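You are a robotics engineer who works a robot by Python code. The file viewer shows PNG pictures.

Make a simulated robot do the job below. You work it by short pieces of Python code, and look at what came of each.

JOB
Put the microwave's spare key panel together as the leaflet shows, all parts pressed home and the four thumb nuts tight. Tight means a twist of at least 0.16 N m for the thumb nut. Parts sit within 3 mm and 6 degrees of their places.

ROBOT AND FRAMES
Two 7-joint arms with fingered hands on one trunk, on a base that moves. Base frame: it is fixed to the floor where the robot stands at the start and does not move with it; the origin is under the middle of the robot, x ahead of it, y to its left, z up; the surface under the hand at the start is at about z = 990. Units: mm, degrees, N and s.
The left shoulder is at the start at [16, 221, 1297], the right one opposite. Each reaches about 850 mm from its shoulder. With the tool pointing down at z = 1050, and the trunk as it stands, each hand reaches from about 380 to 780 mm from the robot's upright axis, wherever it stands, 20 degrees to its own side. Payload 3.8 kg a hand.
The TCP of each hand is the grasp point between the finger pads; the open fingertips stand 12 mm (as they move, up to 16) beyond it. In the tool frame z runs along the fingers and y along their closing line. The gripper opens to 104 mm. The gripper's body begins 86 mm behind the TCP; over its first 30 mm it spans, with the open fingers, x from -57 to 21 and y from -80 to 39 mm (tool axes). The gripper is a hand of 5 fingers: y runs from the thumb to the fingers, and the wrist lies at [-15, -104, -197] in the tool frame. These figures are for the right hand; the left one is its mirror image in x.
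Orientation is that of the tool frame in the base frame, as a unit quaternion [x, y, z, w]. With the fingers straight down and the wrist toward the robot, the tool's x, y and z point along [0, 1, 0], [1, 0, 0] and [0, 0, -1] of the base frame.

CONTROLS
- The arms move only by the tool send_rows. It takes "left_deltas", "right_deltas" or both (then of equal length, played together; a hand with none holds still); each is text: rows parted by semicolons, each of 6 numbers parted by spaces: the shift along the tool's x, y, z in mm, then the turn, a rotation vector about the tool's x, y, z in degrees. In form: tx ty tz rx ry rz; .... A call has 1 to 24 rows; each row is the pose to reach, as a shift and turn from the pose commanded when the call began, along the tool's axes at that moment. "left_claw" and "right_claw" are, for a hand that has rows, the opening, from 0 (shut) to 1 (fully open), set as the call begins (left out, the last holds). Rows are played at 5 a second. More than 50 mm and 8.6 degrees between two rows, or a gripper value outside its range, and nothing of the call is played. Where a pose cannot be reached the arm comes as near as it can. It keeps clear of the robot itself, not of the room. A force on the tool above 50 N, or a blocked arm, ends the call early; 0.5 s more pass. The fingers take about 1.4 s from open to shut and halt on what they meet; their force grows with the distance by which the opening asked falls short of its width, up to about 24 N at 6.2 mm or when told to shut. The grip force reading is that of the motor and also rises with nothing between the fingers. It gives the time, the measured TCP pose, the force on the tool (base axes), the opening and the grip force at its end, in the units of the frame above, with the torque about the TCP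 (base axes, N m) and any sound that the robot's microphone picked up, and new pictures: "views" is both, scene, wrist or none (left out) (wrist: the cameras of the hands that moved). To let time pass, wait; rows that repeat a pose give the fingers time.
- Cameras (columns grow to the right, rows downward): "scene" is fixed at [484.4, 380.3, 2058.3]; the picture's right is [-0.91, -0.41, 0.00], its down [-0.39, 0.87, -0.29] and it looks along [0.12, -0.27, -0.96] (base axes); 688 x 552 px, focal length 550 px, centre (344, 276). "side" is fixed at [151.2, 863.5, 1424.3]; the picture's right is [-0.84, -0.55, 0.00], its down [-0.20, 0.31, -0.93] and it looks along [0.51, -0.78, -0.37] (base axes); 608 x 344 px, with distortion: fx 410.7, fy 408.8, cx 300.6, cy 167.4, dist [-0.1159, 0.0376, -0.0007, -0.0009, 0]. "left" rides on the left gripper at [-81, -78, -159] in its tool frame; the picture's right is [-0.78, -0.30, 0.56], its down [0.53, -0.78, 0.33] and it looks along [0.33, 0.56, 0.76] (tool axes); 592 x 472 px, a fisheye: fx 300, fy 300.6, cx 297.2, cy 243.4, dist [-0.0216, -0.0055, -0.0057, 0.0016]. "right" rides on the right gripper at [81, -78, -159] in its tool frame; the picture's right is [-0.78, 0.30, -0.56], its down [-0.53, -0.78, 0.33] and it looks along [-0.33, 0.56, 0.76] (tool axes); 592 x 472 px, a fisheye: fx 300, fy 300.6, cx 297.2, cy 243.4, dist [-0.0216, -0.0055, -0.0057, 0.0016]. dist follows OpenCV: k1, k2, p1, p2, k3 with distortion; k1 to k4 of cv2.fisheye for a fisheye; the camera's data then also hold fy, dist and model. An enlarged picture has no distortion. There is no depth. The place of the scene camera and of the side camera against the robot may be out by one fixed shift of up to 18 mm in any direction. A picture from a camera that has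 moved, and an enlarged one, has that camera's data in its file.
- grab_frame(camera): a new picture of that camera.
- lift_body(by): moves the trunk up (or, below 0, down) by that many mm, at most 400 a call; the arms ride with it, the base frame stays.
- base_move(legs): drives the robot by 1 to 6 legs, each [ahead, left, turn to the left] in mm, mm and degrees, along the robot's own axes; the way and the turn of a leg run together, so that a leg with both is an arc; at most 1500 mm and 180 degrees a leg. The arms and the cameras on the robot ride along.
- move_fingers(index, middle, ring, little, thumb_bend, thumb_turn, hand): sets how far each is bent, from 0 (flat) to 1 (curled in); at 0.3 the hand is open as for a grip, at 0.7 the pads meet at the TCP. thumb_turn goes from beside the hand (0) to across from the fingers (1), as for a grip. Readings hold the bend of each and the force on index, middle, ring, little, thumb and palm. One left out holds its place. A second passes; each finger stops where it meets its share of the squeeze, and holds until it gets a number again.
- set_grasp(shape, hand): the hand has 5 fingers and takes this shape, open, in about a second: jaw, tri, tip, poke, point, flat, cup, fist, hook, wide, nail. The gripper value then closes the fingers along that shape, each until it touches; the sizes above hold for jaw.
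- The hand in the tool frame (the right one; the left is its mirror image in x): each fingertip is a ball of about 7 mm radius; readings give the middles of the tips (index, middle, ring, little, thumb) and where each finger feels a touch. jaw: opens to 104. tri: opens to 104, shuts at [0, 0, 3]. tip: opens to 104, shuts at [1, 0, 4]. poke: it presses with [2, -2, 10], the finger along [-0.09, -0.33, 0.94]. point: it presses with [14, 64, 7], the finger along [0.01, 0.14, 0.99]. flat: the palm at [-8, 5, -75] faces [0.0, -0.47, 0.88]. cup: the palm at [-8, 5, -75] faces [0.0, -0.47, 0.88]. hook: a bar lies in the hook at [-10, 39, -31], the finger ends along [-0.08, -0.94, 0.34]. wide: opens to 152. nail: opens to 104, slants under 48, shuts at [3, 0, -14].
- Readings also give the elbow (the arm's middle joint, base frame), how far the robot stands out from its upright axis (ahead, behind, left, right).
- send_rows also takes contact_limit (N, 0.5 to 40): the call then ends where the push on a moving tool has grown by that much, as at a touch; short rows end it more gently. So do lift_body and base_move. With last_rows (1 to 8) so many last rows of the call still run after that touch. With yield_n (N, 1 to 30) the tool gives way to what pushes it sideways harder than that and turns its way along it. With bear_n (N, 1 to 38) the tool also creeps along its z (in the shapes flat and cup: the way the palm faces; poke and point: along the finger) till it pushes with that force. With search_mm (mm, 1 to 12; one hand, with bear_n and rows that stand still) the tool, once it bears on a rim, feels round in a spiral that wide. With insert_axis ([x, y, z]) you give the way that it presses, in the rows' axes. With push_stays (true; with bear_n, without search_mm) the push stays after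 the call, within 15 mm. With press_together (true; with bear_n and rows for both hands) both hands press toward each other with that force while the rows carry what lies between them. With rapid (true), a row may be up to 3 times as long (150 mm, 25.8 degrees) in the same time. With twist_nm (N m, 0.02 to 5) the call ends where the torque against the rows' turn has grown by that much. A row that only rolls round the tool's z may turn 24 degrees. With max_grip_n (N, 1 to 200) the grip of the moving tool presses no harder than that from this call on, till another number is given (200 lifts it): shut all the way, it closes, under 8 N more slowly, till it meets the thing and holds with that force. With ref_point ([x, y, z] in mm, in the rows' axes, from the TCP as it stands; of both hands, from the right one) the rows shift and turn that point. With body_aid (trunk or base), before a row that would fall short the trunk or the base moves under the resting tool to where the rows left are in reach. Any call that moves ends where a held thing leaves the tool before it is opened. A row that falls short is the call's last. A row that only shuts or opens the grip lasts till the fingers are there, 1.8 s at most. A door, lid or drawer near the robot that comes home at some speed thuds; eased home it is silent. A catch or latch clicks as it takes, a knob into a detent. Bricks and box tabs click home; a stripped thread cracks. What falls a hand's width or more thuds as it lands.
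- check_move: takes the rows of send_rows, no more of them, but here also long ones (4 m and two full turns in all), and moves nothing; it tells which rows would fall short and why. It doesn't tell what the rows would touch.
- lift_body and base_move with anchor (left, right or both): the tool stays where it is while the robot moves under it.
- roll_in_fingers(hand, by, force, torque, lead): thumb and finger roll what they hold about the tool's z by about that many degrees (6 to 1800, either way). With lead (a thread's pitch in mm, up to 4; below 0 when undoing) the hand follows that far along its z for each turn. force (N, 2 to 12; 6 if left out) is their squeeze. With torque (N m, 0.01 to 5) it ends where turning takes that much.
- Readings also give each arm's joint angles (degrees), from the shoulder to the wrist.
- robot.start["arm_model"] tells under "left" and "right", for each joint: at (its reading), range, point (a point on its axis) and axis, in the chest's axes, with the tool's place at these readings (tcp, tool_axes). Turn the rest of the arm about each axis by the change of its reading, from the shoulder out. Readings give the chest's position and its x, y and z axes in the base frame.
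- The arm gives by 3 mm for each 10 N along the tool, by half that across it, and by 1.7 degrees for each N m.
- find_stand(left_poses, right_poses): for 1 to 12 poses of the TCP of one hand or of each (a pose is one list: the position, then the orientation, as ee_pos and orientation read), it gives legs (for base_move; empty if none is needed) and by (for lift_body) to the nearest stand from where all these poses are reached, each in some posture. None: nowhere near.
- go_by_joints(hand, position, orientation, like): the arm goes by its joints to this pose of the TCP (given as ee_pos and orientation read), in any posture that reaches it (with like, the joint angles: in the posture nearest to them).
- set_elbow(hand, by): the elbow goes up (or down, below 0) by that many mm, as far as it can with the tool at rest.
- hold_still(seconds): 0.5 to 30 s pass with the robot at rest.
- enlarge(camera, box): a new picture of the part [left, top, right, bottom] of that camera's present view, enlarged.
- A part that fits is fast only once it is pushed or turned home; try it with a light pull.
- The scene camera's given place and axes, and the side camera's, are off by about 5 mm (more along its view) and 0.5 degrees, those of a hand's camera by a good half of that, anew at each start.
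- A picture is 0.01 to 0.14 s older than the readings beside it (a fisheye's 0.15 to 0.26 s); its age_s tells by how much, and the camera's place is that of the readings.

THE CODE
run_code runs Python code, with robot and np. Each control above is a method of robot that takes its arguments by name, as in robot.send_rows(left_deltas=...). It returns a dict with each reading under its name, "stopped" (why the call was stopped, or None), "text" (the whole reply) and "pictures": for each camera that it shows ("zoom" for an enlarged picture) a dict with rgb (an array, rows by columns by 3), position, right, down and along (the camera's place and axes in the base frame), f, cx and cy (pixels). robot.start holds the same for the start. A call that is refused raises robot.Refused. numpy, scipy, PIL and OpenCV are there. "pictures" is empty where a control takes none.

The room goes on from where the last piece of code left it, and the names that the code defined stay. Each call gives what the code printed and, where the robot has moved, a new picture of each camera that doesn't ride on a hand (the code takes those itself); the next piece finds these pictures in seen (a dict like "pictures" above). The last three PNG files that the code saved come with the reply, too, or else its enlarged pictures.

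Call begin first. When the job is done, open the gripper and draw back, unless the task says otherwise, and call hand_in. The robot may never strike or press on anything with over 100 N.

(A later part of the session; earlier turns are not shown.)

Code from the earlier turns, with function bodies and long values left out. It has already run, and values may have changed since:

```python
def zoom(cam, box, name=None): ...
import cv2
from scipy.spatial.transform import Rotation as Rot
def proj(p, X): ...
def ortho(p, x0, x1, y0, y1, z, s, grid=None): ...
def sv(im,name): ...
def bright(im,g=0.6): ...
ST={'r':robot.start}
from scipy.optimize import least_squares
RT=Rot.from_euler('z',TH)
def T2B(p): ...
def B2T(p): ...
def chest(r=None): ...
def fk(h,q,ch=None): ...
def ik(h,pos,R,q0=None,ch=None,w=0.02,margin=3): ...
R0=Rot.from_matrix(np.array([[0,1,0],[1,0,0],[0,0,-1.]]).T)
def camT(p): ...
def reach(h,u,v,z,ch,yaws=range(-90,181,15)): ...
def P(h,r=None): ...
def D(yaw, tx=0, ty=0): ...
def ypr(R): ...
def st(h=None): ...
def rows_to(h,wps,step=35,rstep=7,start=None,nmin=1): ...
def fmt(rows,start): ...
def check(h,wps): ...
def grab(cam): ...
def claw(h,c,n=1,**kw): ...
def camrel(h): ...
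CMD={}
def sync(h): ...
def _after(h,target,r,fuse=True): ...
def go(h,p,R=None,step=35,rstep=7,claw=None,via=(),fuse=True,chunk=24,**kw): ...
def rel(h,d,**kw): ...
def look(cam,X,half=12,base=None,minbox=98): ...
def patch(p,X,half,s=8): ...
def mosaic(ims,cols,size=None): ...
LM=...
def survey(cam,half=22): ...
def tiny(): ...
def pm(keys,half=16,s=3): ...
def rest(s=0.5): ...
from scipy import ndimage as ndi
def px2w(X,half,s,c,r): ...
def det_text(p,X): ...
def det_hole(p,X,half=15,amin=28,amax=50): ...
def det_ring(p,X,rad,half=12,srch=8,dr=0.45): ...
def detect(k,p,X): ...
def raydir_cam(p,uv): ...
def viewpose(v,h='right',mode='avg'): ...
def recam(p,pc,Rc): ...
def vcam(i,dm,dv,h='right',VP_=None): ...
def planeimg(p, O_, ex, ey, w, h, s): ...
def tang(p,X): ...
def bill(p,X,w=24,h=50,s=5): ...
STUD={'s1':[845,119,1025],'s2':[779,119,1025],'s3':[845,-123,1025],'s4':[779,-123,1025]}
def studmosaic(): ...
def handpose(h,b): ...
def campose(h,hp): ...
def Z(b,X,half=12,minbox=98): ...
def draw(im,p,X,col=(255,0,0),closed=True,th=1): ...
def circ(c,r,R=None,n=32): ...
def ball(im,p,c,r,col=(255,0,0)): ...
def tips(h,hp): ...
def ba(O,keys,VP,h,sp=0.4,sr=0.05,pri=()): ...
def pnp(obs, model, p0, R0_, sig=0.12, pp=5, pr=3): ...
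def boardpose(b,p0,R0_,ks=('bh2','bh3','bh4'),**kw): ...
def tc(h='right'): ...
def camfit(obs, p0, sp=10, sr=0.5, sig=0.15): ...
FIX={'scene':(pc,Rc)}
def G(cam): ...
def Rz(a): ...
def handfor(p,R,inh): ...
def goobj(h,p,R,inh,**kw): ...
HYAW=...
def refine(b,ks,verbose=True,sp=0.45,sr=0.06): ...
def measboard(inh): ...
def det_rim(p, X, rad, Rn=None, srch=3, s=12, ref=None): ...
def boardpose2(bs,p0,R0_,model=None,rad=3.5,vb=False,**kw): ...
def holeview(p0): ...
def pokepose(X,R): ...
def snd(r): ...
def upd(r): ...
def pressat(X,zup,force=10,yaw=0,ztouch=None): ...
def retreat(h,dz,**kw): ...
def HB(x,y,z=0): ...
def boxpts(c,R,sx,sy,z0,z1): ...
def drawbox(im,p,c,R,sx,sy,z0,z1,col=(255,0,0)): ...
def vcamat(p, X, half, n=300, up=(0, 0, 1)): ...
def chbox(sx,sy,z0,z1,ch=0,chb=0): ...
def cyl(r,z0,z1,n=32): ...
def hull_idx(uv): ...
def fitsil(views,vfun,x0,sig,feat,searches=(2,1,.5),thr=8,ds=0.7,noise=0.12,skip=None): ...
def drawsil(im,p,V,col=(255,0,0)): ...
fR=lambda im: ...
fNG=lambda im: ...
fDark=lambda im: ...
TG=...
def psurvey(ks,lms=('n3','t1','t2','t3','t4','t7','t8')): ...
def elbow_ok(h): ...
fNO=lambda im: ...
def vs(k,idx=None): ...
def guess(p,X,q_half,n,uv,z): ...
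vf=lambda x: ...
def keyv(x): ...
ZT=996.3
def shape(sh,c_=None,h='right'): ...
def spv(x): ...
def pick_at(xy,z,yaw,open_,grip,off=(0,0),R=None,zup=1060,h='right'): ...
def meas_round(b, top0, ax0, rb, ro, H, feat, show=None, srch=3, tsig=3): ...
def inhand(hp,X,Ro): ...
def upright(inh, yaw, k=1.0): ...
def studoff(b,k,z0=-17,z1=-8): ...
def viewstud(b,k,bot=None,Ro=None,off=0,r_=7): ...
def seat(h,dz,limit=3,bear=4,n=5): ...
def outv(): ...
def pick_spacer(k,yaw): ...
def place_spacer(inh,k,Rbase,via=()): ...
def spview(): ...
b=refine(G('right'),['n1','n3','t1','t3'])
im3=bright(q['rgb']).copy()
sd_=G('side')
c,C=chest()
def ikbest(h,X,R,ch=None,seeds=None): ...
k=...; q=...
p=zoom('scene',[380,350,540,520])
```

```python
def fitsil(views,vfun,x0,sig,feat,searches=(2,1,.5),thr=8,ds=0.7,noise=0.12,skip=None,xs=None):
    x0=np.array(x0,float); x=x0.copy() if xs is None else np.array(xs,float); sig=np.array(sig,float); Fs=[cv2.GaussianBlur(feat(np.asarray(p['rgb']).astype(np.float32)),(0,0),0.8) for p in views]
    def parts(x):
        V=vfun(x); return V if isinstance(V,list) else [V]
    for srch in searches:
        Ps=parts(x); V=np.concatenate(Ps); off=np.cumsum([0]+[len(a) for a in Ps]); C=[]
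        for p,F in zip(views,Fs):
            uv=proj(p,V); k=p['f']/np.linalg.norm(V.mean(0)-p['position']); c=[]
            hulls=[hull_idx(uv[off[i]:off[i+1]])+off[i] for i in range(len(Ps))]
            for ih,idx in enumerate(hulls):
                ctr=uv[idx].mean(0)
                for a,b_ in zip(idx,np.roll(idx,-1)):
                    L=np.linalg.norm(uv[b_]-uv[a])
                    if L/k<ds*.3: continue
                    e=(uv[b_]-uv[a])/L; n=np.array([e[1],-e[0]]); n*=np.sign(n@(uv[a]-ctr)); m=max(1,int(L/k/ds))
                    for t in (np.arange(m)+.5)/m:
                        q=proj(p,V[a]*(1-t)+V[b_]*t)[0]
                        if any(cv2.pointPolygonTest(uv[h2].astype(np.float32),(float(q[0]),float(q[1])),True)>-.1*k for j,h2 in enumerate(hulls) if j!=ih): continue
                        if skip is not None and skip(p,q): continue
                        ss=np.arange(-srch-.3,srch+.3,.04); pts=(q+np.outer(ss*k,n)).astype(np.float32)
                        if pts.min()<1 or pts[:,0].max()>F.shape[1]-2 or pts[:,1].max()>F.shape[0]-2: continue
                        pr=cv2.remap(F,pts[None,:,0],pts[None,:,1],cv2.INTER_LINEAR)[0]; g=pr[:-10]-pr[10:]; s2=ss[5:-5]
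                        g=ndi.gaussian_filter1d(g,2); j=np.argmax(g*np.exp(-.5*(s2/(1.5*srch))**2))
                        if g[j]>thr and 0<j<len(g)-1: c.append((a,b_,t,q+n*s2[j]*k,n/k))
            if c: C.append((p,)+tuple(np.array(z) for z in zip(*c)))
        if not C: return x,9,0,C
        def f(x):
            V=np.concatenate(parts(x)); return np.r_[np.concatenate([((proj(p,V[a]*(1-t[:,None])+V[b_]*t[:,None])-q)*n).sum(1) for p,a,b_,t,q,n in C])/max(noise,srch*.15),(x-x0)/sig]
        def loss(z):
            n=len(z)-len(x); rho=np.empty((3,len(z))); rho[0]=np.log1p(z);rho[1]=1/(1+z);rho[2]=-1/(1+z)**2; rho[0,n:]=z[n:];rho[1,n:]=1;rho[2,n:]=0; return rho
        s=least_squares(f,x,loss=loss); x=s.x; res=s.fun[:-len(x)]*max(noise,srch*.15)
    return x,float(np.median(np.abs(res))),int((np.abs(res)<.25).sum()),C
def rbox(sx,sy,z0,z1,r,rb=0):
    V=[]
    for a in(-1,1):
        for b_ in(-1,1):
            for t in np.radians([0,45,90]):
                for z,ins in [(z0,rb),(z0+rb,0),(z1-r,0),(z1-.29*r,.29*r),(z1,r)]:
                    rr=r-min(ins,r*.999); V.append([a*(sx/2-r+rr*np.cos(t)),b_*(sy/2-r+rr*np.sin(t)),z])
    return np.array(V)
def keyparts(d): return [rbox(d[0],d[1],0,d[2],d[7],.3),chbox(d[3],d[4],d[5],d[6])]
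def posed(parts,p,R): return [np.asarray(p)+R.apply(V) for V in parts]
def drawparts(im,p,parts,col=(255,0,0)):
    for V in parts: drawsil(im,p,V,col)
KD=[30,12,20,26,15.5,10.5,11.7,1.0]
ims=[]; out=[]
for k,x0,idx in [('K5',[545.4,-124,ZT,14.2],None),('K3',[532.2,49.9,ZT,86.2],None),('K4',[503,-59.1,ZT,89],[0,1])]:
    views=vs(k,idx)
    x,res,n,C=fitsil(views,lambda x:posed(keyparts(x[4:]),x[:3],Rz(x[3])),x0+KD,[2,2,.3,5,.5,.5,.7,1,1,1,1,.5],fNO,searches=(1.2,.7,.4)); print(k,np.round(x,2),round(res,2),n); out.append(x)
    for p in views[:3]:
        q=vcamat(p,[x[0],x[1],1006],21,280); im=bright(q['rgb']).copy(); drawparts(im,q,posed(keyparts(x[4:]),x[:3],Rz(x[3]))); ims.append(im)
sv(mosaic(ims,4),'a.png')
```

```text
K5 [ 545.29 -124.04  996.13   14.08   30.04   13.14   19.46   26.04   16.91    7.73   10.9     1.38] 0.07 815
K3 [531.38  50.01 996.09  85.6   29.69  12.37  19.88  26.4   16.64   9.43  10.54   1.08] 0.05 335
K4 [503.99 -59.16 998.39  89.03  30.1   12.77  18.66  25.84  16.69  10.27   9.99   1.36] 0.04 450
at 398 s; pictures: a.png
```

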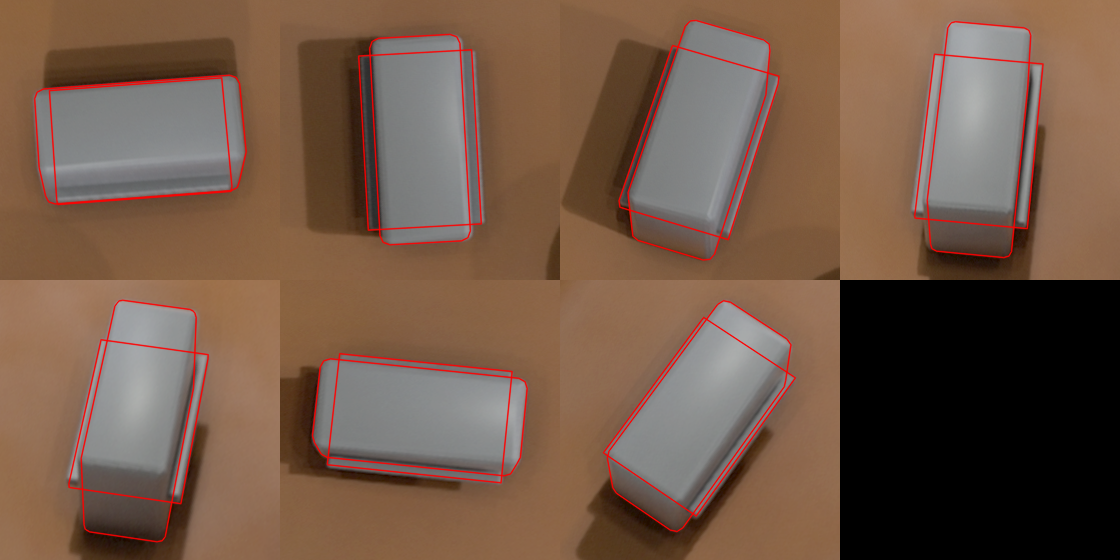

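```python
KD=[30,13,19.7,26,17,9.3,10.8,1.3]; KP=keyparts(KD)
OBJ={'K5':[545.3,-124,14.1],'K3':[531.4,50,85.6],'K4':[503.5,-59.2,89]}
LMS=['n3','n1','t1','t2','t3','t4','t7','t8']
def nearlm(b,n=4):
    c=[]
    for k in LMS:
        m=proj(b,LM[k])[0]; d=LM[k]-b['position']
        if 15<m[0]<577 and 15<m[1]<457 and d@b['along']>0: c.append((np.linalg.norm(d),k))
    return [k for _,k in sorted(c)[:n]]
def GR(cam='right',n=4):
    b=G(cam); return refine(b,nearlm(b,n))
def fit_tray(views,parts,x0,feat=None,searches=(2.5,1.5,.8,.4),sig=(3,3,8)):
    return fitsil(views,lambda x:posed(parts,[x[0],x[1],ZT],Rz(x[2])),x0,sig,feat or fNO,searches=searches)
def fit_held(views,parts,p0,R0_,feat,sig=(1.2,1.2,.7,3,3,3),searches=(1.2,.7,.4),piv=15,thr=12,skip=None):
    pv=np.array([0,0,piv])
    def pose_(x):
        R=R0_*Rot.from_rotvec(np.radians(x[3:])); return p0+R0_.apply(pv+x[:3])-R.apply(pv),R
    x,res,n,C=fitsil(views,lambda x:posed(parts,*pose_(x)),np.zeros(6),sig,feat,searches=searches,thr=thr,skip=skip)
    print(' held fit',np.round(x,2),round(res,2),n); return pose_(x)+(C,)
def viewparts(p,X,half,partsets,n=400,C=None):
    q=vcamat(p,X,half,n); im=bright(q['rgb']).copy()
    for parts,col in partsets: drawparts(im,q,parts,col)
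    return im
def pick_box(k,parts,yawadd,hgrip,open_,grip,feat=None,Rtilt=None,xoff=0,mid=(-0.3,0,3.5),H=20):
    x0=np.array(OBJ[k],float); mid=np.array(mid)
    def target(x):
        R=D(x[2]+yawadd) if Rtilt is None else Rtilt(x[2]+yawadd)
        return np.r_[x[:2],ZT+hgrip]+Rz(x[2]).apply([xoff,0,0])-R.apply(mid),R
    c,R=target(x0); go('right',[c[0],c[1],1080],R,chunk=4,claw=open_); go('right',c+[0,0,32],R,step=15,contact_limit=4); rest(); st('right'); print('out',outv())
    b=GR(); p=Z(b,[x0[0],x0[1],ZT+H/2],30); x,res,n,C=fit_tray([p],parts,x0,feat); print(' tray fit',np.round(x,2),round(res,2),n)
    im0=viewparts(p,[x[0],x[1],ZT+H/2],28,[(posed(parts,[x[0],x[1],ZT],Rz(x[2])),(255,0,0))]); sv(im0,'a.png')
    if n<40 or np.linalg.norm((x-x0)[:2])>3: raise RuntimeError('check')
    OBJ[k]=x; c,R=target(x); corr=CMD['right'][0]-b['hp'][0]; corr[2]*=.5
    go('right',c+corr+[0,0,20],R,step=8,fuse=False)
    r=go('right',c+corr,R,step=4,contact_limit=3,fuse=False)
    if r['stopped']: raise RuntimeError('touch')
    rest(); b=G('right'); hp=(CMD['right'][0]-corr,b['hp'][1])
    r=claw('right',0.0,3,max_grip_n=grip); rest(); tc()
    inh=inhand(hp,np.r_[x[:2],ZT],Rz(x[2]))
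    r=rel('right',[0,0,30],step=6); rest(); tc()
    b=G('right'); hp=b['hp']; p0,R0_=hp[0]+hp[1].apply(inh[0]),hp[1]*inh[1]; p=Z(b,p0+[0,0,H/2],30)
    p1,R1,C=fit_held([p],parts,p0,R0_,feat or fNO,piv=hgrip)
    sv(mosaic([im0,viewparts(p,p1+[0,0,H/2],28,[(posed(parts,p1,R1),(255,0,0))])],2),'a.png')
    inh=inhand(hp,p1,R1); print(inh[0],np.round(np.degrees((inh[1]*Rz(yawadd)*R0).as_rotvec()),1)); return inh
go('right',[660,-30,1100],D(60),chunk=4); shape('tri',0.22)
inh=pick_box('K5',KP,90,15.7,0.22,10)
```

```text
right T[ 544.1 -122.9 1048.8] yaw 104.0 lean[-0.1 -0.2] F[ 0.3 -0.1 -0.7] M[ 0.01 -0.   -0.04] w 21.6 ff [0.0, 0.0, 0.0, 0.0, 0.0, 0.0] J[  9  88 -16 103 123 -84 -94] elb[ 262 -270 1288]
out -328
refine [-0.44  0.44 -0.09  0.06 -0.02 -0.01] [0.05]
 tray fit [ 545.27 -124.27   14.21] 0.07 109
 w 7.8 ff [6.0, 4.8, 0.0, 0.1, 10.4, 0.1] touch [[8.5, 7.6, 5.5], [-9.0, 8.3, 6.2], None, None, [-0.2, -6.6, 3.5]] tips [[8.2, 10.4, 4.0], [-8.7, 12.3, 4.9], [0.2, -10.9, 2.3]] F [-0.35  0.44  0.81]
 w 7.6 ff [5.8, 4.6, 0.0, 0.1, 10.0, 0.0] touch [[9.8, 6.9, 4.5], [-8.7, 7.6, 5.3], None, None, [-0.1, -6.6, 4.4]] tips [[8.2, 10.4, 4.0], [-8.7, 12.3, 4.9], [0.2, -10.9, 2.3]] F [ 0.12 -0.11 -0.45]
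 held fit [ 0.97  0.71 -1.49 -0.94 -0.13  3.58] 0.02 67
[-1.362  0.516 20.686] [ 0.8 -0.3 -3.7]
at 416 s; pictures: scene, side, a.png
```

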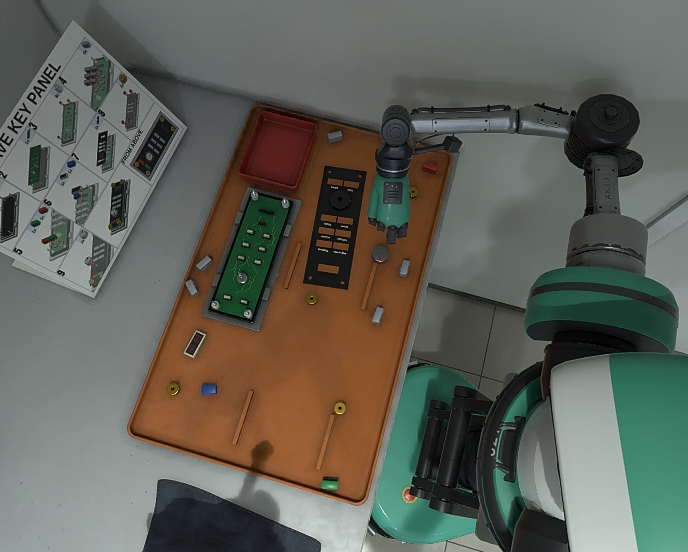

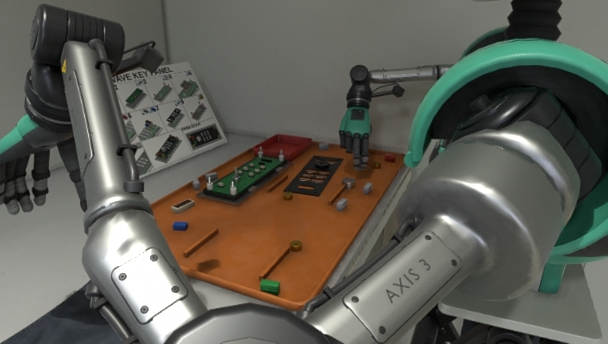

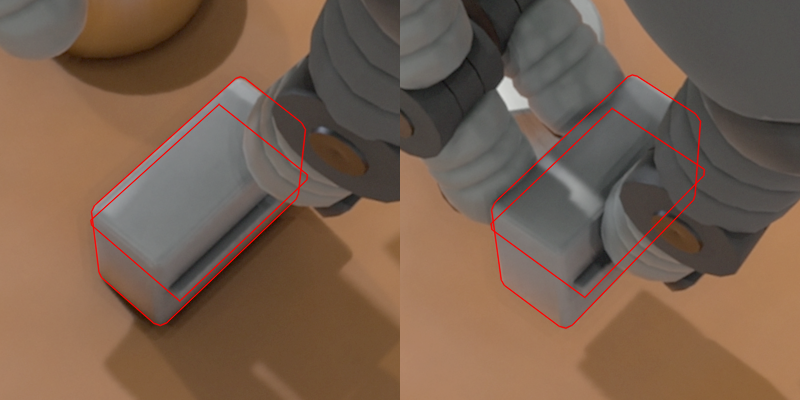

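```python
def stemv(k): return HB(*TG[k])+Rz(HYAW).apply(chbox(12,5,2,8,1))
def basev(k): return HB(*TG[k])+Rz(HYAW).apply(chbox(18,10,0,2,0))
FIX.pop('side',None); sd_=G('side'); obs=[]; ims=[]
items=[(k,stemv(k),fR) for k in ['k1','k2','k3','k4','k5','k6','red']]+[(k,STUD[k]+cyl(7,-30.5,-16.5),fR) for k in STUD]+[(k,np.concatenate(posed(KP,[*OBJ[k][:2],ZT],Rz(OBJ[k][2]))[:1]),fNO) for k in ['K3','K4']]
sh0=None
for k,V,ft in items:
    c0=V.mean(0); p=Z(sd_,c0,15); q=vcamat(p,c0,20,200)
    ex,ey=q['right'],q['down']
    x,res,n,C=fitsil([p],lambda x:V+x[0]*ex+x[1]*ey,[-2,-2.5],[5,5],ft,searches=(3,1.5,.8),thr=5,noise=.2)
    print(k,np.round(x,2),round(res,2),n); im=bright(q['rgb']).copy(); drawsil(im,q,V+x[0]*ex+x[1]*ey); ims.append(im)
    obs.append((p,proj(p,c0+x[0]*ex+x[1]*ey)[0],c0))
sv(mosaic(ims,7,170),'a.png')
pc,Rc,x,res=camfit(obs,sd_,sp=12,sig=.2); print(x,res)
```

```text
k1 [-3.2  -5.45] 0.24 22
k2 [-3.36 -5.78] 0.2 27
k3 [-3.43 -5.37] 0.22 26
k4 [-3.12 -5.74] 0.16 29
k5 [-3.07 -5.49] 0.3 18
k6 [-3.3  -5.56] 0.22 26
red [-3.03 -5.5 ] 0.21 32
s1 [-3.32 -5.09] 0.16 45
s2 [-2.77 -5.01] 0.11 62
s3 [-3.24 -5.54] 0.07 51
s4 [-2.63 -5.68] 0.08 59
K3 [-2.82 -4.81] 0.13 102
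K4 [-3.2  -5.23] 0.09 100
[-1.772 -2.015 -4.006 -0.115  0.037  0.065] [0.12 0.29 0.28 0.28 0.1  0.22 0.24 0.29 0.31 0.23 0.62 0.15 0.21]
at 416 s; pictures: a.png
```

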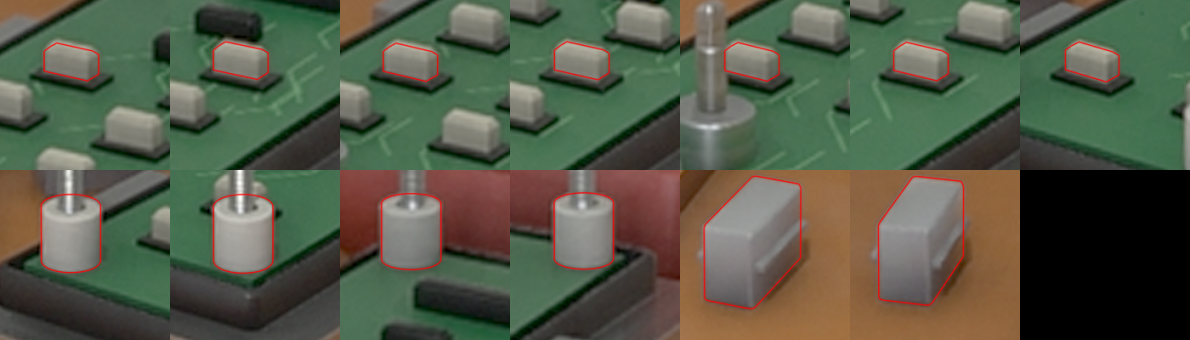

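```python
FIX['side']=(pc,Rc)
BASE={'u':0.0,'v':0.0}
def drive(u,v=0):
    du,dv=u-BASE['u'],v-BASE['v']
    if abs(du)+abs(dv)<1: return
    r=upd(robot.base_move(legs=[[du,dv,0]])); BASE['u'],BASE['v']=u,v; rest(); sync('left'); sync('right')
    print('base',np.round(B2T(r['chest position']),1),r['robot x, y, heading'])
FREE=set(['k1','k2','k3','k4','k5','k6','red','green'])
def shiftcam(b,t):
    q=dict(b); q['position']=b['position']-t
    if b.get('hp') is not None: q['hp']=(b['hp'][0]-t,b['hp'][1])
    return q
def refine_board(b,k,sig=.4,rad=66):
    ks=[j for j in FREE if np.hypot(*(np.array(TG[j])-TG[k]))<rad and j!=k]
    if not ks: return b
    c0=np.mean([HB(*TG[j],4) for j in ks],0); p=Z(b,c0,max(14,max(np.abs(HB(*TG[j])-c0)[:2].max() for j in ks)+12))
    x,res,n,C=fitsil([p],lambda x:[stemv(j)+x for j in ks],[0,0,0],[sig]*3,fR,searches=(.9,.5),noise=.25,ds=1.5,thr=14); print(' board refine',ks,np.round(x,2),round(res,2),n)
    return shiftcam(b,x)
fGrey=lambda im: 200*(im[...,2]+im[...,0]+8)/(2*im[...,1]+8)
def hover_meas(inh,k,parts,zseat,feat=fGrey,piv=15.7,H=20,sig=(.8,.8,.4,2,2,2.5),useside=True):
    rest(); b=refine_board(GR(),k); hp=b['hp']; p0,R0_=hp[0]+hp[1].apply(inh[0]),hp[1]*inh[1]
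    pr=Z(b,p0+[0,0,H/2-4],28); ps=Z(G('side'),p0+[0,0,H/2],20)
    p1,R1,C=fit_held([pr,ps] if useside else [pr],parts,p0,R0_,feat,sig=sig,piv=piv,thr=8)
    T=HB(*TG[k],zseat); e=R1.as_euler('zyx',degrees=True); e[0]=(e[0]-HYAW+90)%180-90
    print(' part - seat',np.round(p1-T,2),'yaw,pitch,roll',np.round(e,1),[len(c[1]) for c in C])
    sets=[(posed(parts,p1,R1),(255,0,0))]+([([stemv(k),basev(k)],(0,255,255))] if k in FREE else [])
    sv(mosaic([viewparts(pr,p1+[0,0,H/2-5],28,sets,450),viewparts(ps,p1+[0,0,H/2-5],28,sets,450)],2),'a.png')
    return inhand(CMD['right'],p1,R1),p1,R1
def goalR(inh,yawhand=90):
    # the part's goal turn that is nearest to the given hand yaw
    c=[Rz(HYAW),Rz(HYAW+180)]; return min(c,key=lambda R:((R*inh[1].inv())*D(yawhand).inv()).magnitude())
go('right',[600,-80,1100],D(85),step=20,chunk=4); drive(45)
inh=(inh[0]+np.array([0.4,-0.4,-0.8]),inh[1])
Rg=goalR(inh); goobj('right',HB(*TG['k1'],50),Rg,inh,step=25,chunk=4); goobj('right',HB(*TG['k1'],12),Rg,inh,step=8,contact_limit=3); st('right'); tc()
inh,p1,R1=hover_meas(inh,'k1',KP,2)
```

```text
base [ 235.7  242.9 1303.9] [220.7, 274.5, 8.1]
right T[ 821.2  -45.  1046.8] yaw 86.5 lean[-0.3  0.7] F[ 0.7 -0.6 -0.5] M[-0.03  0.01 -0.05] w 7.4 ff [5.7, 5.3, 0.0, 0.1, 10.4, 0.1] J[ 63  36 -37  51  87 -96 -80] elb[ 503 -135 1206]
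 w 7.4 ff [5.7, 5.3, 0.0, 0.1, 10.4, 0.1] touch [[8.9, 6.2, 4.1], [-9.1, 8.0, 4.4], None, None, [0.7, -7.0, 3.7]] tips [[7.9, 11.4, 4.6], [-8.8, 12.0, 4.6], [-0.1, -11.5, 2.6]] F [ 0.72 -0.61 -0.5 ]
refine [-0.41  0.93  0.14  0.01  0.    0.05] [0.04 0.04 0.04 0.07]
 board refine ['k5', 'k4', 'k2', 'k3'] [-0.06  0.18  0.28] 0.07 46
 held fit [ 0.18 -0.08 -0.02  0.27 -0.38  0.69] 0.02 51
 part - seat [-1.32  0.54  9.87] yaw,pitch,roll [ 0.5 -0.3  0.2] [46, 6]
at 425 s; pictures: scene, side, a.png
```

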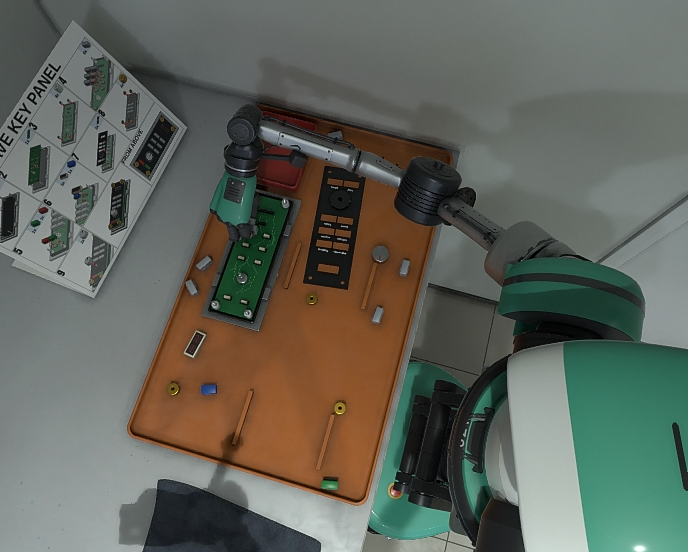

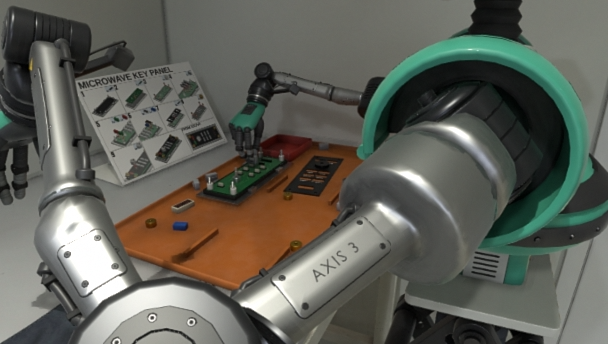

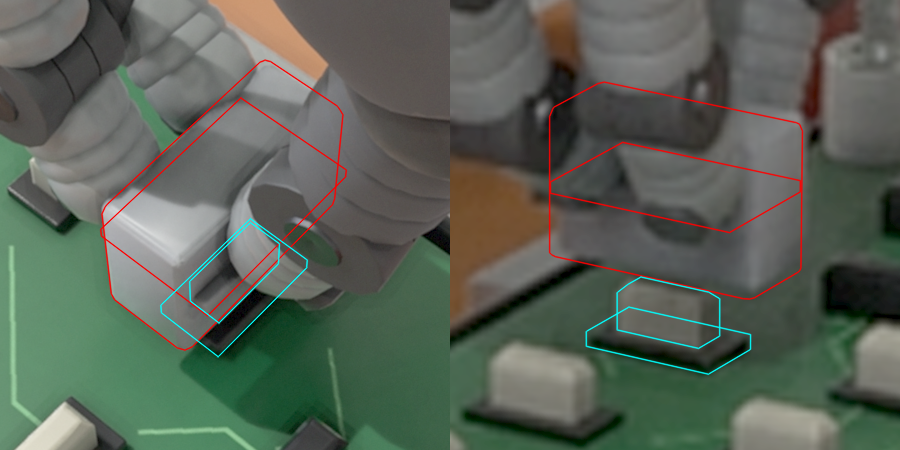

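```python
import inspect
def fitsil(views,vfun,x0,sig,feat,searches=(2,1,.5),thr=8,ds=0.7,noise=0.12,skip=None,xs=None):
    x0=np.array(x0,float); x=x0.copy() if xs is None else np.array(xs,float); sig=np.array(sig,float); Fs=[cv2.GaussianBlur(feat(np.asarray(p['rgb']).astype(np.float32)),(0,0),0.8) for p in views]
    def parts(x):
        V=vfun(x); return V if isinstance(V,list) else [V]
    for srch in searches:
        Ps=parts(x); V=np.concatenate(Ps); off=np.cumsum([0]+[len(a) for a in Ps]); C=[]
        for p,F in zip(views,Fs):
            uv=proj(p,V); k=p['f']/np.linalg.norm(V.mean(0)-p['position']); c=[]; w=int(max(5,round(1.6/k/.04))); sr=max(srch,1.8/k)
            hulls=[hull_idx(uv[off[i]:off[i+1]])+off[i] for i in range(len(Ps))]
            for ih,idx in enumerate(hulls):
                ctr=uv[idx].mean(0)
                for a,b_ in zip(idx,np.roll(idx,-1)):
                    L=np.linalg.norm(uv[b_]-uv[a])
                    if L/k<ds*.3: continue
                    e=(uv[b_]-uv[a])/L; n=np.array([e[1],-e[0]]); n*=np.sign(n@(uv[a]-ctr)); m=max(1,int(L/k/ds))
                    for t in (np.arange(m)+.5)/m:
                        q=proj(p,V[a]*(1-t)+V[b_]*t)[0]
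                        if any(cv2.pointPolygonTest(uv[h2].astype(np.float32),(float(q[0]),float(q[1])),True)>-.1*k for j,h2 in enumerate(hulls) if j!=ih): continue
                        if skip is not None and skip(p,q): continue
                        ss=np.arange(-sr-.1-.04*w,sr+.1+.04*w,.04); pts=(q+np.outer(ss*k,n)).astype(np.float32)
                        if pts.min()<1 or pts[:,0].max()>F.shape[1]-2 or pts[:,1].max()>F.shape[0]-2: continue
                        pr=cv2.remap(F,pts[None,:,0],pts[None,:,1],cv2.INTER_LINEAR)[0]; g=pr[:-2*w]-pr[2*w:]; s2=ss[w:-w]
                        g=ndi.gaussian_filter1d(g,2); j=np.argmax(g*np.exp(-.5*(s2/(1.5*sr))**2))
                        if g[j]>thr and 0<j<len(g)-1: c.append((a,b_,t,q+n*s2[j]*k,n/k/(1 if k>4 else 2)))
            if c: C.append((p,)+tuple(np.array(z) for z in zip(*c)))
        if not C: return x,9,0,C
        def f(x):
            V=np.concatenate(parts(x)); return np.r_[np.concatenate([((proj(p,V[a]*(1-t[:,None])+V[b_]*t[:,None])-q)*n).sum(1) for p,a,b_,t,q,n in C])/max(noise,srch*.15),(x-x0)/sig]
        def loss(z):
            n=len(z)-len(x); rho=np.empty((3,len(z))); rho[0]=np.log1p(z);rho[1]=1/(1+z);rho[2]=-1/(1+z)**2; rho[0,n:]=z[n:];rho[1,n:]=1;rho[2,n:]=0; return rho
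        s=least_squares(f,x,loss=loss); x=s.x; res=s.fun[:-len(x)]*max(noise,srch*.15)
    return x,float(np.median(np.abs(res))),int((np.abs(res)<.25).sum()),C
inh,p1,R1=hover_meas(inh,'k1',KP,2)
goobj('right',HB(*TG['k1'],10.5),Rg,inh,fuse=False)
inh,p1,R1=hover_meas(inh,'k1',KP,2)
```

```text
refine [-0.35  0.84  0.18  0.01  0.    0.04] [0.04 0.04 0.04 0.08]
 board refine ['k5', 'k4', 'k2', 'k3'] [-0.07  0.2   0.2 ] 0.09 57
 held fit [ 0.83 -1.    0.93  0.1   0.31 -0.21] 0.06 107
 part - seat [-1.71 -0.12 11.01] yaw,pitch,roll [0.2 0.2 0.1] [48, 75]
refine [-0.5   0.26  0.2   0.03 -0.01  0.01] [0.06 0.03 0.06 0.04]
 board refine ['k5', 'k4', 'k2', 'k3'] [-0.02  0.19  0.05] 0.08 63
 held fit [ 1.28 -0.11 -0.68 -0.02  0.05  0.03] 0.06 114
 part - seat [ 0.87 -0.3   8.57] yaw,pitch,roll [-0.   0.2 -0. ] [56, 69]
at 427 s; pictures: scene, side, a.png
```

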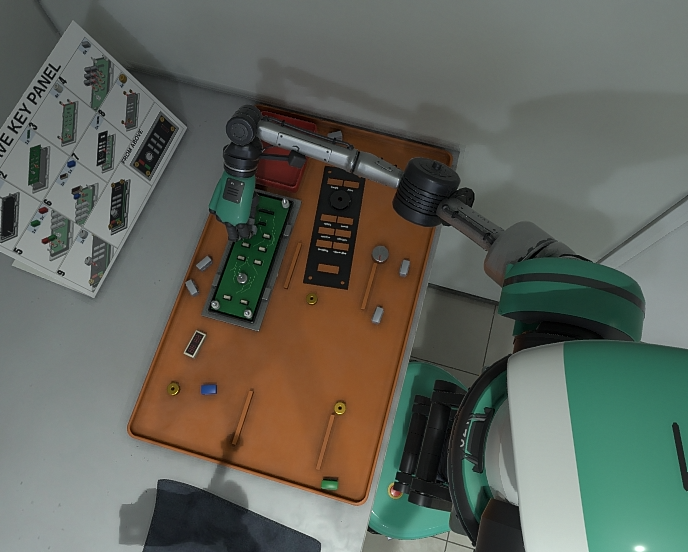

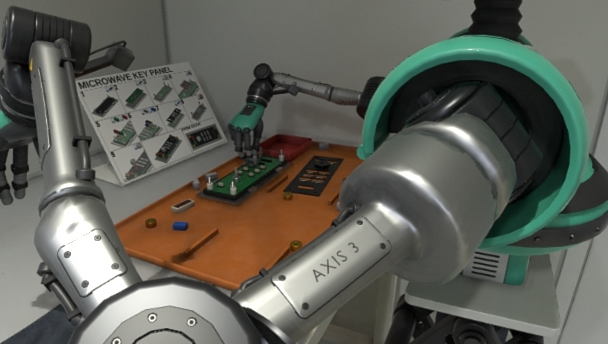

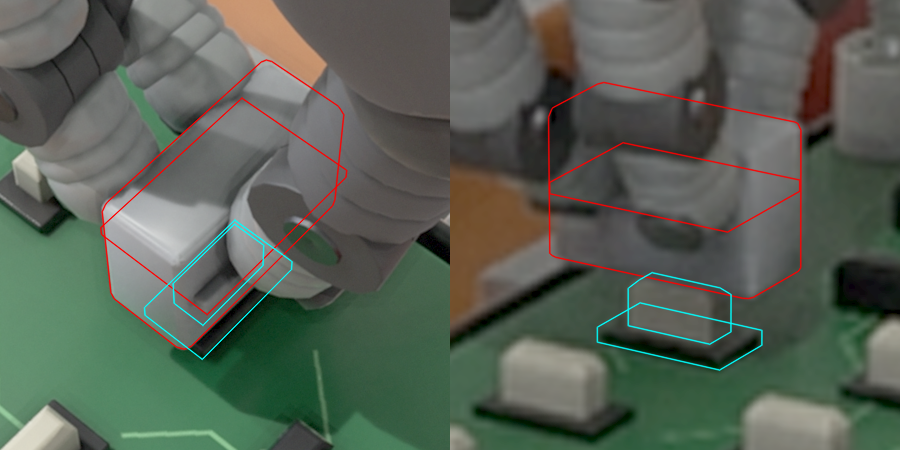

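```python
T=HB(*TG['k1'],2); d=T-p1; rel('right',[d[0]*.7,d[1]*.7,-1],fuse=False)
z0=P('right')[0][2]
r=rel('right',[0,0,-9],step=1,contact_limit=3,fuse=False); rest(); tc(); st('right')
inh2,p1,R1=hover_meas(inh,'k1',KP,2,sig=(1.2,1.2,1,2,2,2.5))
```

```text
SOUND ['heard: snap']
 w 7.4 ff [5.6, 5.7, 0.0, 0.1, 11.1, 0.1] touch [[7.2, 6.5, 4.0], [-9.2, 7.6, 7.4], None, None, [0.0, -7.2, 3.8]] tips [[7.9, 11.4, 4.6], [-9.1, 12.4, 2.7], [-1.2, -11.9, 3.1]] F [-0.7  -0.24  2.32]
right T[ 824.6  -44.6 1037. ] yaw 86.5 lean[-0.2  0.7] F[-0.4 -0.6  2.7] M[ 0.06 -0.01  0.03] w 7.4 ff [5.6, 5.7, 0.0, 0.1, 11.1, 0.1] J[ 62  35 -37  49  87 -95 -82] elb[ 504 -129 1205]
refine [-1.02  0.24 -0.04  0.   -0.01  0.04] [0.06 0.06 0.03 0.08]
 board refine ['k5', 'k4', 'k2', 'k3'] [0.11 0.22 0.04] 0.09 59
 held fit [ 0.5   0.05 -0.88 -0.12 -0.67 -0.7 ] 0.05 130
 part - seat [0.41 0.34 0.08] yaw,pitch,roll [-0.7 -0.3 -0. ] [57, 87]
at 430 s; pictures: scene, side, a.png
```

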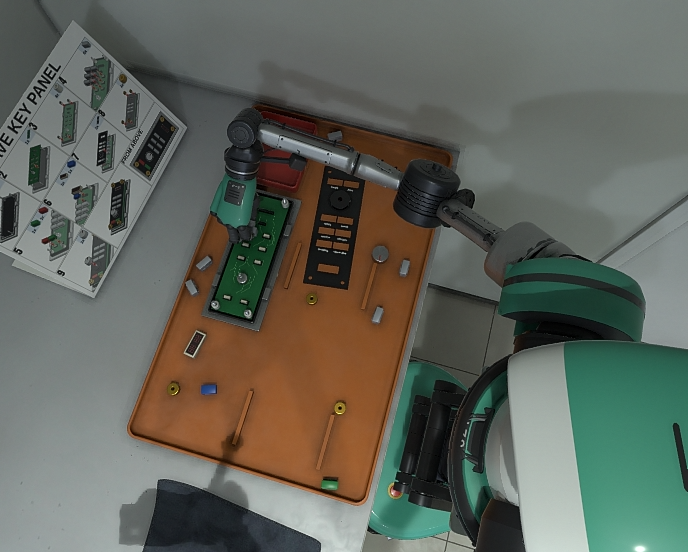

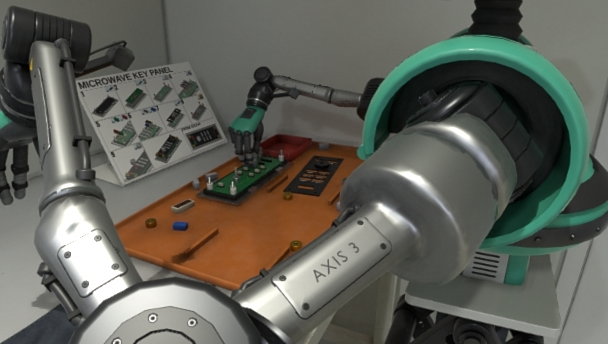

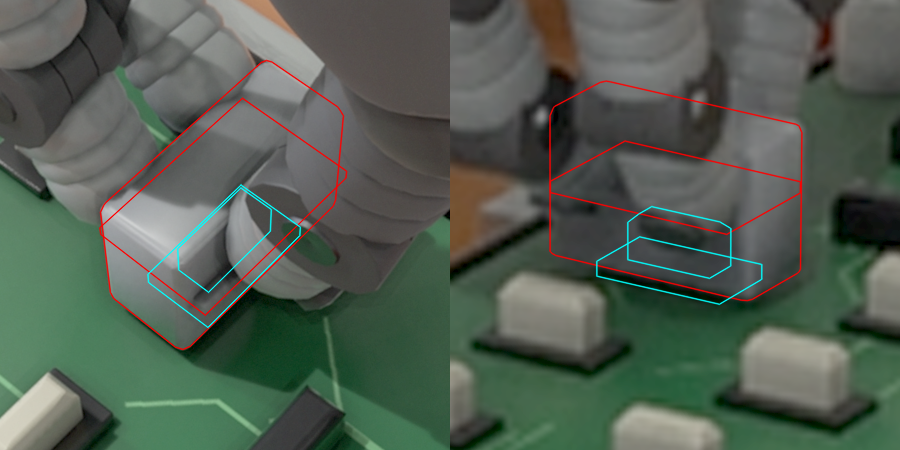

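```python
rel('right',[0,0,1.8],fuse=False); rest(); print('pull',np.round(B2T(ST['r']['right_mean force']),1))
rel('right',[0,0,-0.8],fuse=False)
claw('right',0.17,2); tc(); rel('right',[0,0,45],step=8,contact_limit=3); FREE.discard('k1'); rest()
DONE={'k1':(KP,2)}
def check_part(k,parts,zseat,H=20,feat=fGrey):
    b=refine_board(GR(),k); T=HB(*TG[k],zseat); pr=Z(b,T+[0,0,H/2],28); ps=Z(G('side'),T+[0,0,H/2],20)
    p1,R1,C=fit_held([pr,ps],parts,T,Rz(HYAW),feat,sig=(1,1,1.5,3,3,3),piv=0,thr=8); sets=[(posed(parts,T,Rz(HYAW)),(255,0,0))]
    return mosaic([viewparts(pr,T+[0,0,H/2],28,sets,300),viewparts(ps,T+[0,0,H/2],28,sets,300)],2)
sv(check_part('k1',KP,2),'a.png')
```

```text
pull [-0.6  0.   1.4]
 w 15.6 ff [0.0, 0.0, 0.0, 0.0, 0.1, 0.1] touch None tips [[8.3, 16.0, 3.9], [-8.9, 16.3, 2.4], [1.1, -17.3, 3.9]] F [-0.27  0.05  0.74]
refine [-0.32  0.11 -0.33  0.02 -0.01  0.01] [0.06 0.09 0.06 0.01]
 board refine ['k5', 'k4', 'k2', 'k3'] [ 0.29  0.2  -0.01] 0.08 79
 held fit [ 0.27  0.23  0.15 -0.05  0.01 -0.68] 0.04 196
at 436 s; pictures: scene, side, a.png
```

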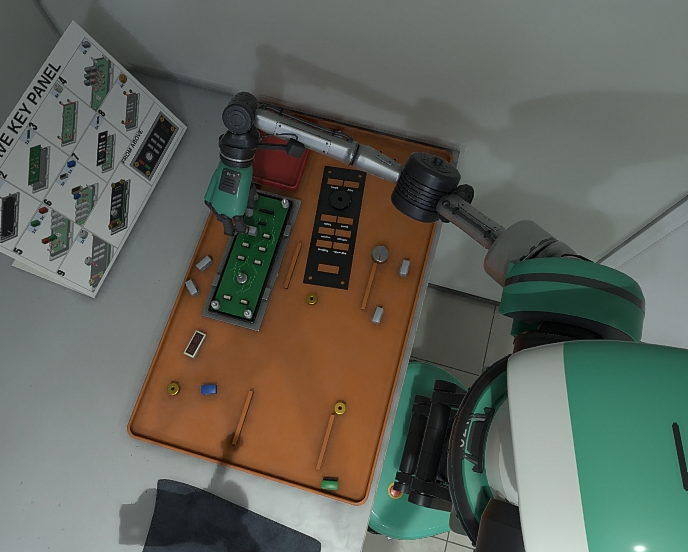

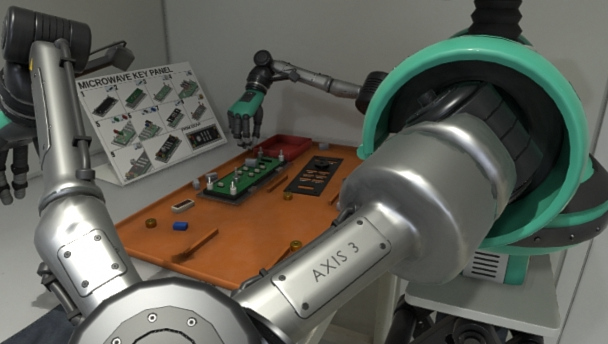

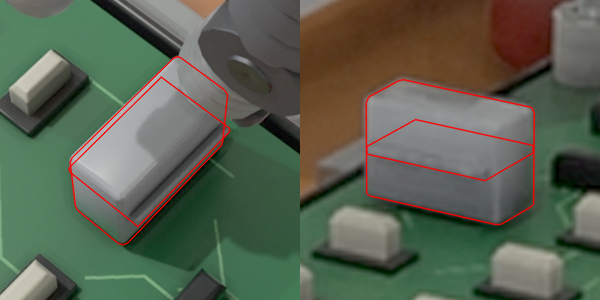

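```python
go('right',[830,40,1100],D(30),chunk=4); d1=psurvey(['K1','K2','display','relay'],('n1','n3','t1'))
go('right',[880,-10,1080],D(-10),chunk=4); d2=psurvey(['K1','K2','display','relay'],('n1','n3','t1')); st('right')
p=Z(d2['base'],[905,65,1000],55); sv(bright(ortho(p,860,950,10,130,1007,6,10)),'a.png')
sc=G('scene'); p=Z(sc,[905,65,1000],55); sv(bright(ortho(p,860,950,10,130,1016,6,10)),'b.png')
```

```text
refine [ 0.35 -0.35 -0.07  0.02  0.02 -0.05] [0.03 0.08]
right T[ 880.8   -9.4 1080.3] yaw -9.9 lean[ 0.4 -0.1] F[0.6 0.3 0.3] M[-0.01  0.02  0.01] w 15.6 ff [0.0, 0.0, 0.0, 0.0, 0.0, 0.0] J[ 56  38 -42  85  36 -80  38] elb[ 489 -144 1185]
at 442 s; pictures: scene, side, a.png, b.png
```

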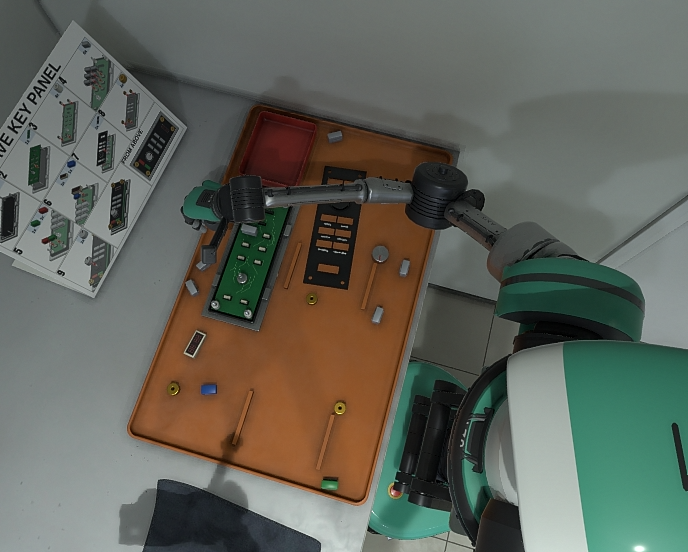

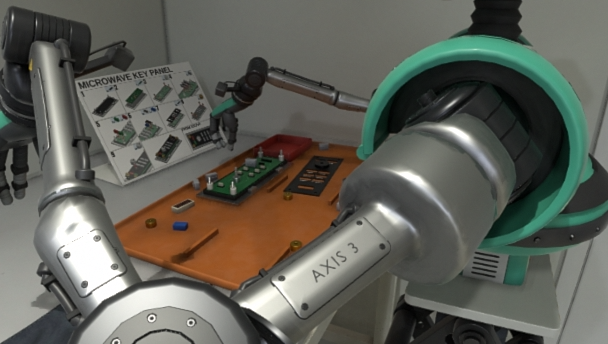

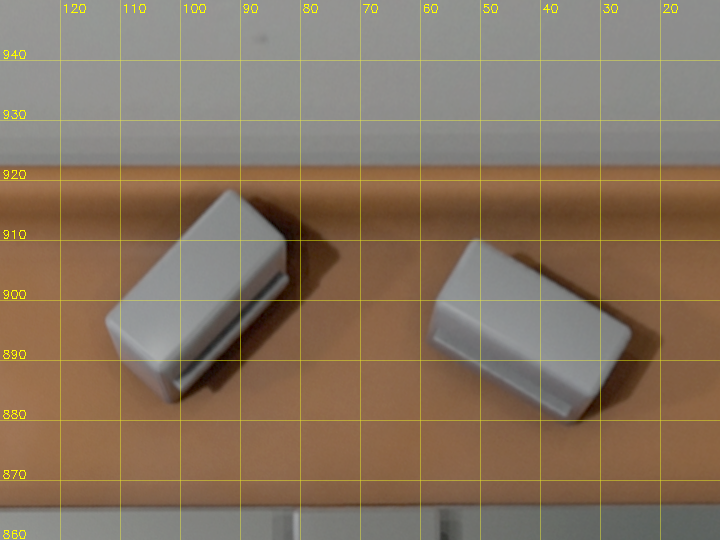

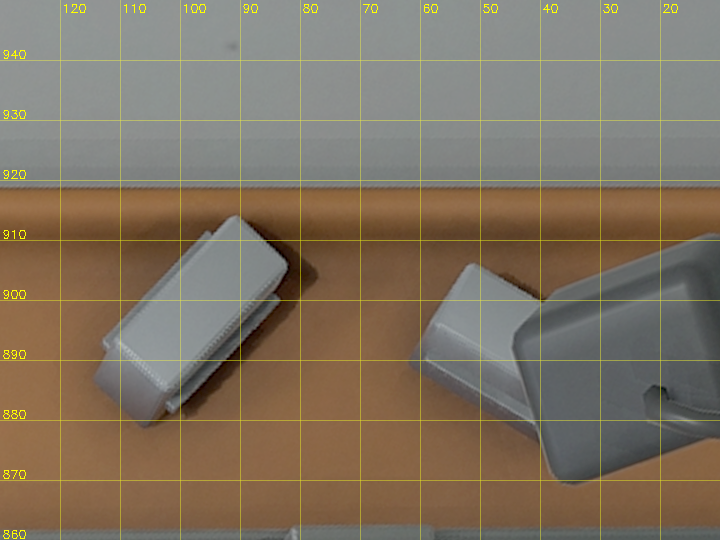

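```python
for k,x0 in [('K1',[899.5,98,-44]),('K2',[894.5,44,62])]:
    x,res,n,C=fit_tray([d[k] for d in (d1,d2) if d[k] is not None][-1:],KP,x0); print(k,x,res,n); OBJ[k]=x
def hover_place(inh,k,parts,zseat,feat=fGrey,piv=15.7,H=20,gap=8,via=None,yawhand=90,useside=True,Rg=None):
    Rg=Rg or goalR(inh,yawhand)
    goobj('right',HB(*TG[k],52),Rg,inh,step=25,chunk=4); goobj('right',HB(*TG[k],zseat+gap+2),Rg,inh,step=8,contact_limit=3); st('right'); tc()
    for it in range(4):
        ih,p1,R1=hover_meas(inh,k,parts,zseat,feat,piv,H,useside=useside); d=HB(*TG[k],zseat+gap)-p1; dR=Rg*R1.inv()
        ang=np.degrees(dR.as_rotvec())
        if it>0 and np.abs(d[:2]).max()<.45 and np.abs(ang).max()<1.3: break
        if np.abs(d[:2]).max()>4: raise RuntimeError('check')
        if it==3: break
        g=.75; goobj('right',p1+d*[g,g,1],Rot.from_rotvec(g*dR.as_rotvec())*R1 if np.abs(ang).max()>.8 else R1,ih,fuse=False)
    return p1[2]-HB(*TG[k],zseat)[2]
inh=pick_box('K2',KP,-90,16.4,0.185,10,xoff=-1.5)
```

```text
K1 [900.245  96.879 -43.416] 0.06373398371550917 130
K2 [894.299  42.257  59.425] 0.022645577404747784 143
right T[ 893.2   40.5 1046.3] yaw -30.3 lean[0. 0.] F[0.2 0.5 0. ] M[-0.01 -0.02 -0.01] w 17.0 ff [0.0, 0.0, 0.0, 0.1, 0.0, 0.0] J[ 60  26 -49  76  22 -88  61] elb[ 521  -84 1178]
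out -163
 tray fit [894.21  42.62  59.  ] 0.1 104
 w 11.1 ff [3.6, 4.9, 0.1, 0.0, 8.6, 0.0] touch [[8.9, 7.9, 4.6], [-8.2, 6.1, 3.6], None, None, [-0.4, -6.1, 3.6]] tips [[9.2, 13.5, 4.5], [-8.6, 10.6, 3.7], [0.0, -11.4, 2.3]] F [ 0.02  0.41 -0.07]
 w 11.1 ff [3.7, 4.9, 0.0, 0.1, 8.6, 0.0] touch [[9.0, 7.8, 4.1], [-7.4, 5.7, 4.5], None, None, [0.1, -5.6, 3.1]] tips [[9.2, 13.5, 4.5], [-8.6, 10.6, 3.7], [0.0, -11.4, 2.3]] F [-0.   -0.1   0.53]
 held fit [-0.51 -0.07 -0.88  2.54  1.35 -4.84] 0.02 72
[ 0.365 -0.67  20.755] [ 2.5 -1.3  4.9]
at 452 s; pictures: scene, side, a.png
```

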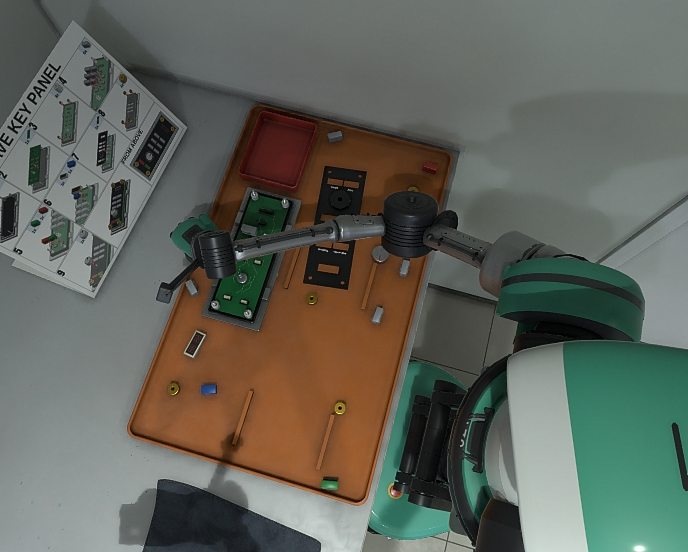

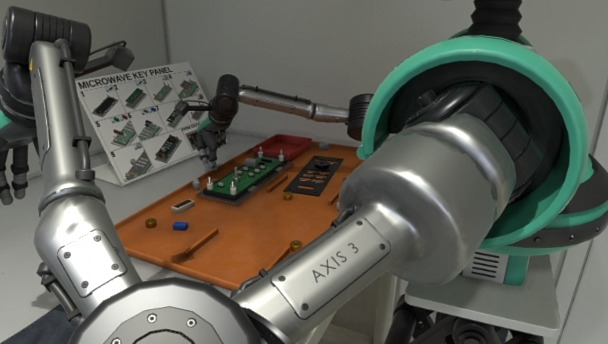

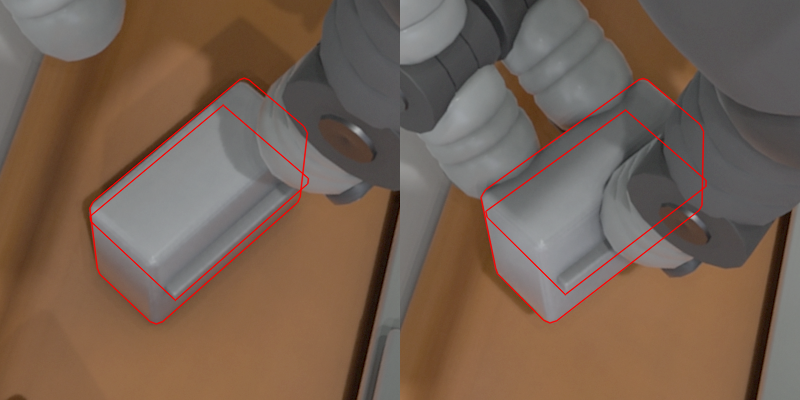

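```python
go('right',[860,20,1090],D(0),step=20,chunk=5); go('right',[820,-10,1095],D(70),chunk=5)
gap=hover_place(inh,'k3',KP,2); print(gap)
```

```text
right T[ 823.6  -16.9 1048.5] yaw 95.2 lean[-1.5  2.4] F[ 0.4 -0.3  0.1] M[ 0.01  0.01 -0.03] w 10.0 ff [3.1, 4.4, 0.0, 0.1, 7.6, 0.0] J[  67   30  -40   42   88 -100  -88] elb[ 524 -109 1218]
 w 10.0 ff [3.1, 4.4, 0.0, 0.1, 7.6, 0.0] touch [[9.0, 7.6, 4.3], [-7.8, 5.7, 3.8], None, None, [-0.2, -6.8, 3.4]] tips [[8.1, 12.3, 4.2], [-8.6, 10.6, 3.7], [-0.3, -11.7, 3.4]] F [ 0.37 -0.25  0.1 ]
refine [-0.31  0.87  0.21  0.02  0.01  0.04] [0.07 0.04 0.1  0.21]
 board refine ['k6', 'k5', 'k4', 'k2'] [0.35 0.21 0.13] 0.05 63
 held fit [-0.63 -0.1  -0.87 -3.35 -0.38  2.53] 0.09 77
 part - seat [-0.94  0.97  9.55] yaw,pitch,roll [2.5 0.6 3.3] [48, 44]
refine [-0.11  0.13  0.25  0.03  0.    0.01] [0.03 0.1  0.12 0.1 ]
 board refine ['k6', 'k5', 'k4', 'k2'] [0.61 0.17 0.3 ] 0.06 69
 held fit [-0.62 -0.15 -1.15  1.66 -0.59  3.82] 0.08 83
 part - seat [ 0.07 -1.78  7.64] yaw,pitch,roll [ 1.9  0.2 -4.2] [58, 41]
refine [0.02 0.88 0.29 0.01 0.03 0.05] [0.03 0.09 0.13 0.05]
 board refine ['k6', 'k5', 'k4', 'k2'] [0.6  0.24 0.43] 0.05 66
 held fit [-0.37 -0.25 -0.91 -2.41 -2.23  1.21] 0.1 85
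 part - seat [-0.87  0.7   9.02] yaw,pitch,roll [-2.3  1.7  3.1] [49, 53]
refine [-0.15 -0.27  0.46  0.01 -0.01  0.01] [0.09 0.12 0.1  0.06]
 board refine ['k6', 'k5', 'k4', 'k2'] [0.46 0.2  0.21] 0.05 66
 held fit [-0.37 -0.33 -0.89 -4.46 -1.88  3.35] 0.06 87
 part - seat [-0.31  1.08  7.22] yaw,pitch,roll [1.8 0.3 2.7] [55, 49]
7.215578725088108
at 463 s; pictures: scene, side, a.png
```

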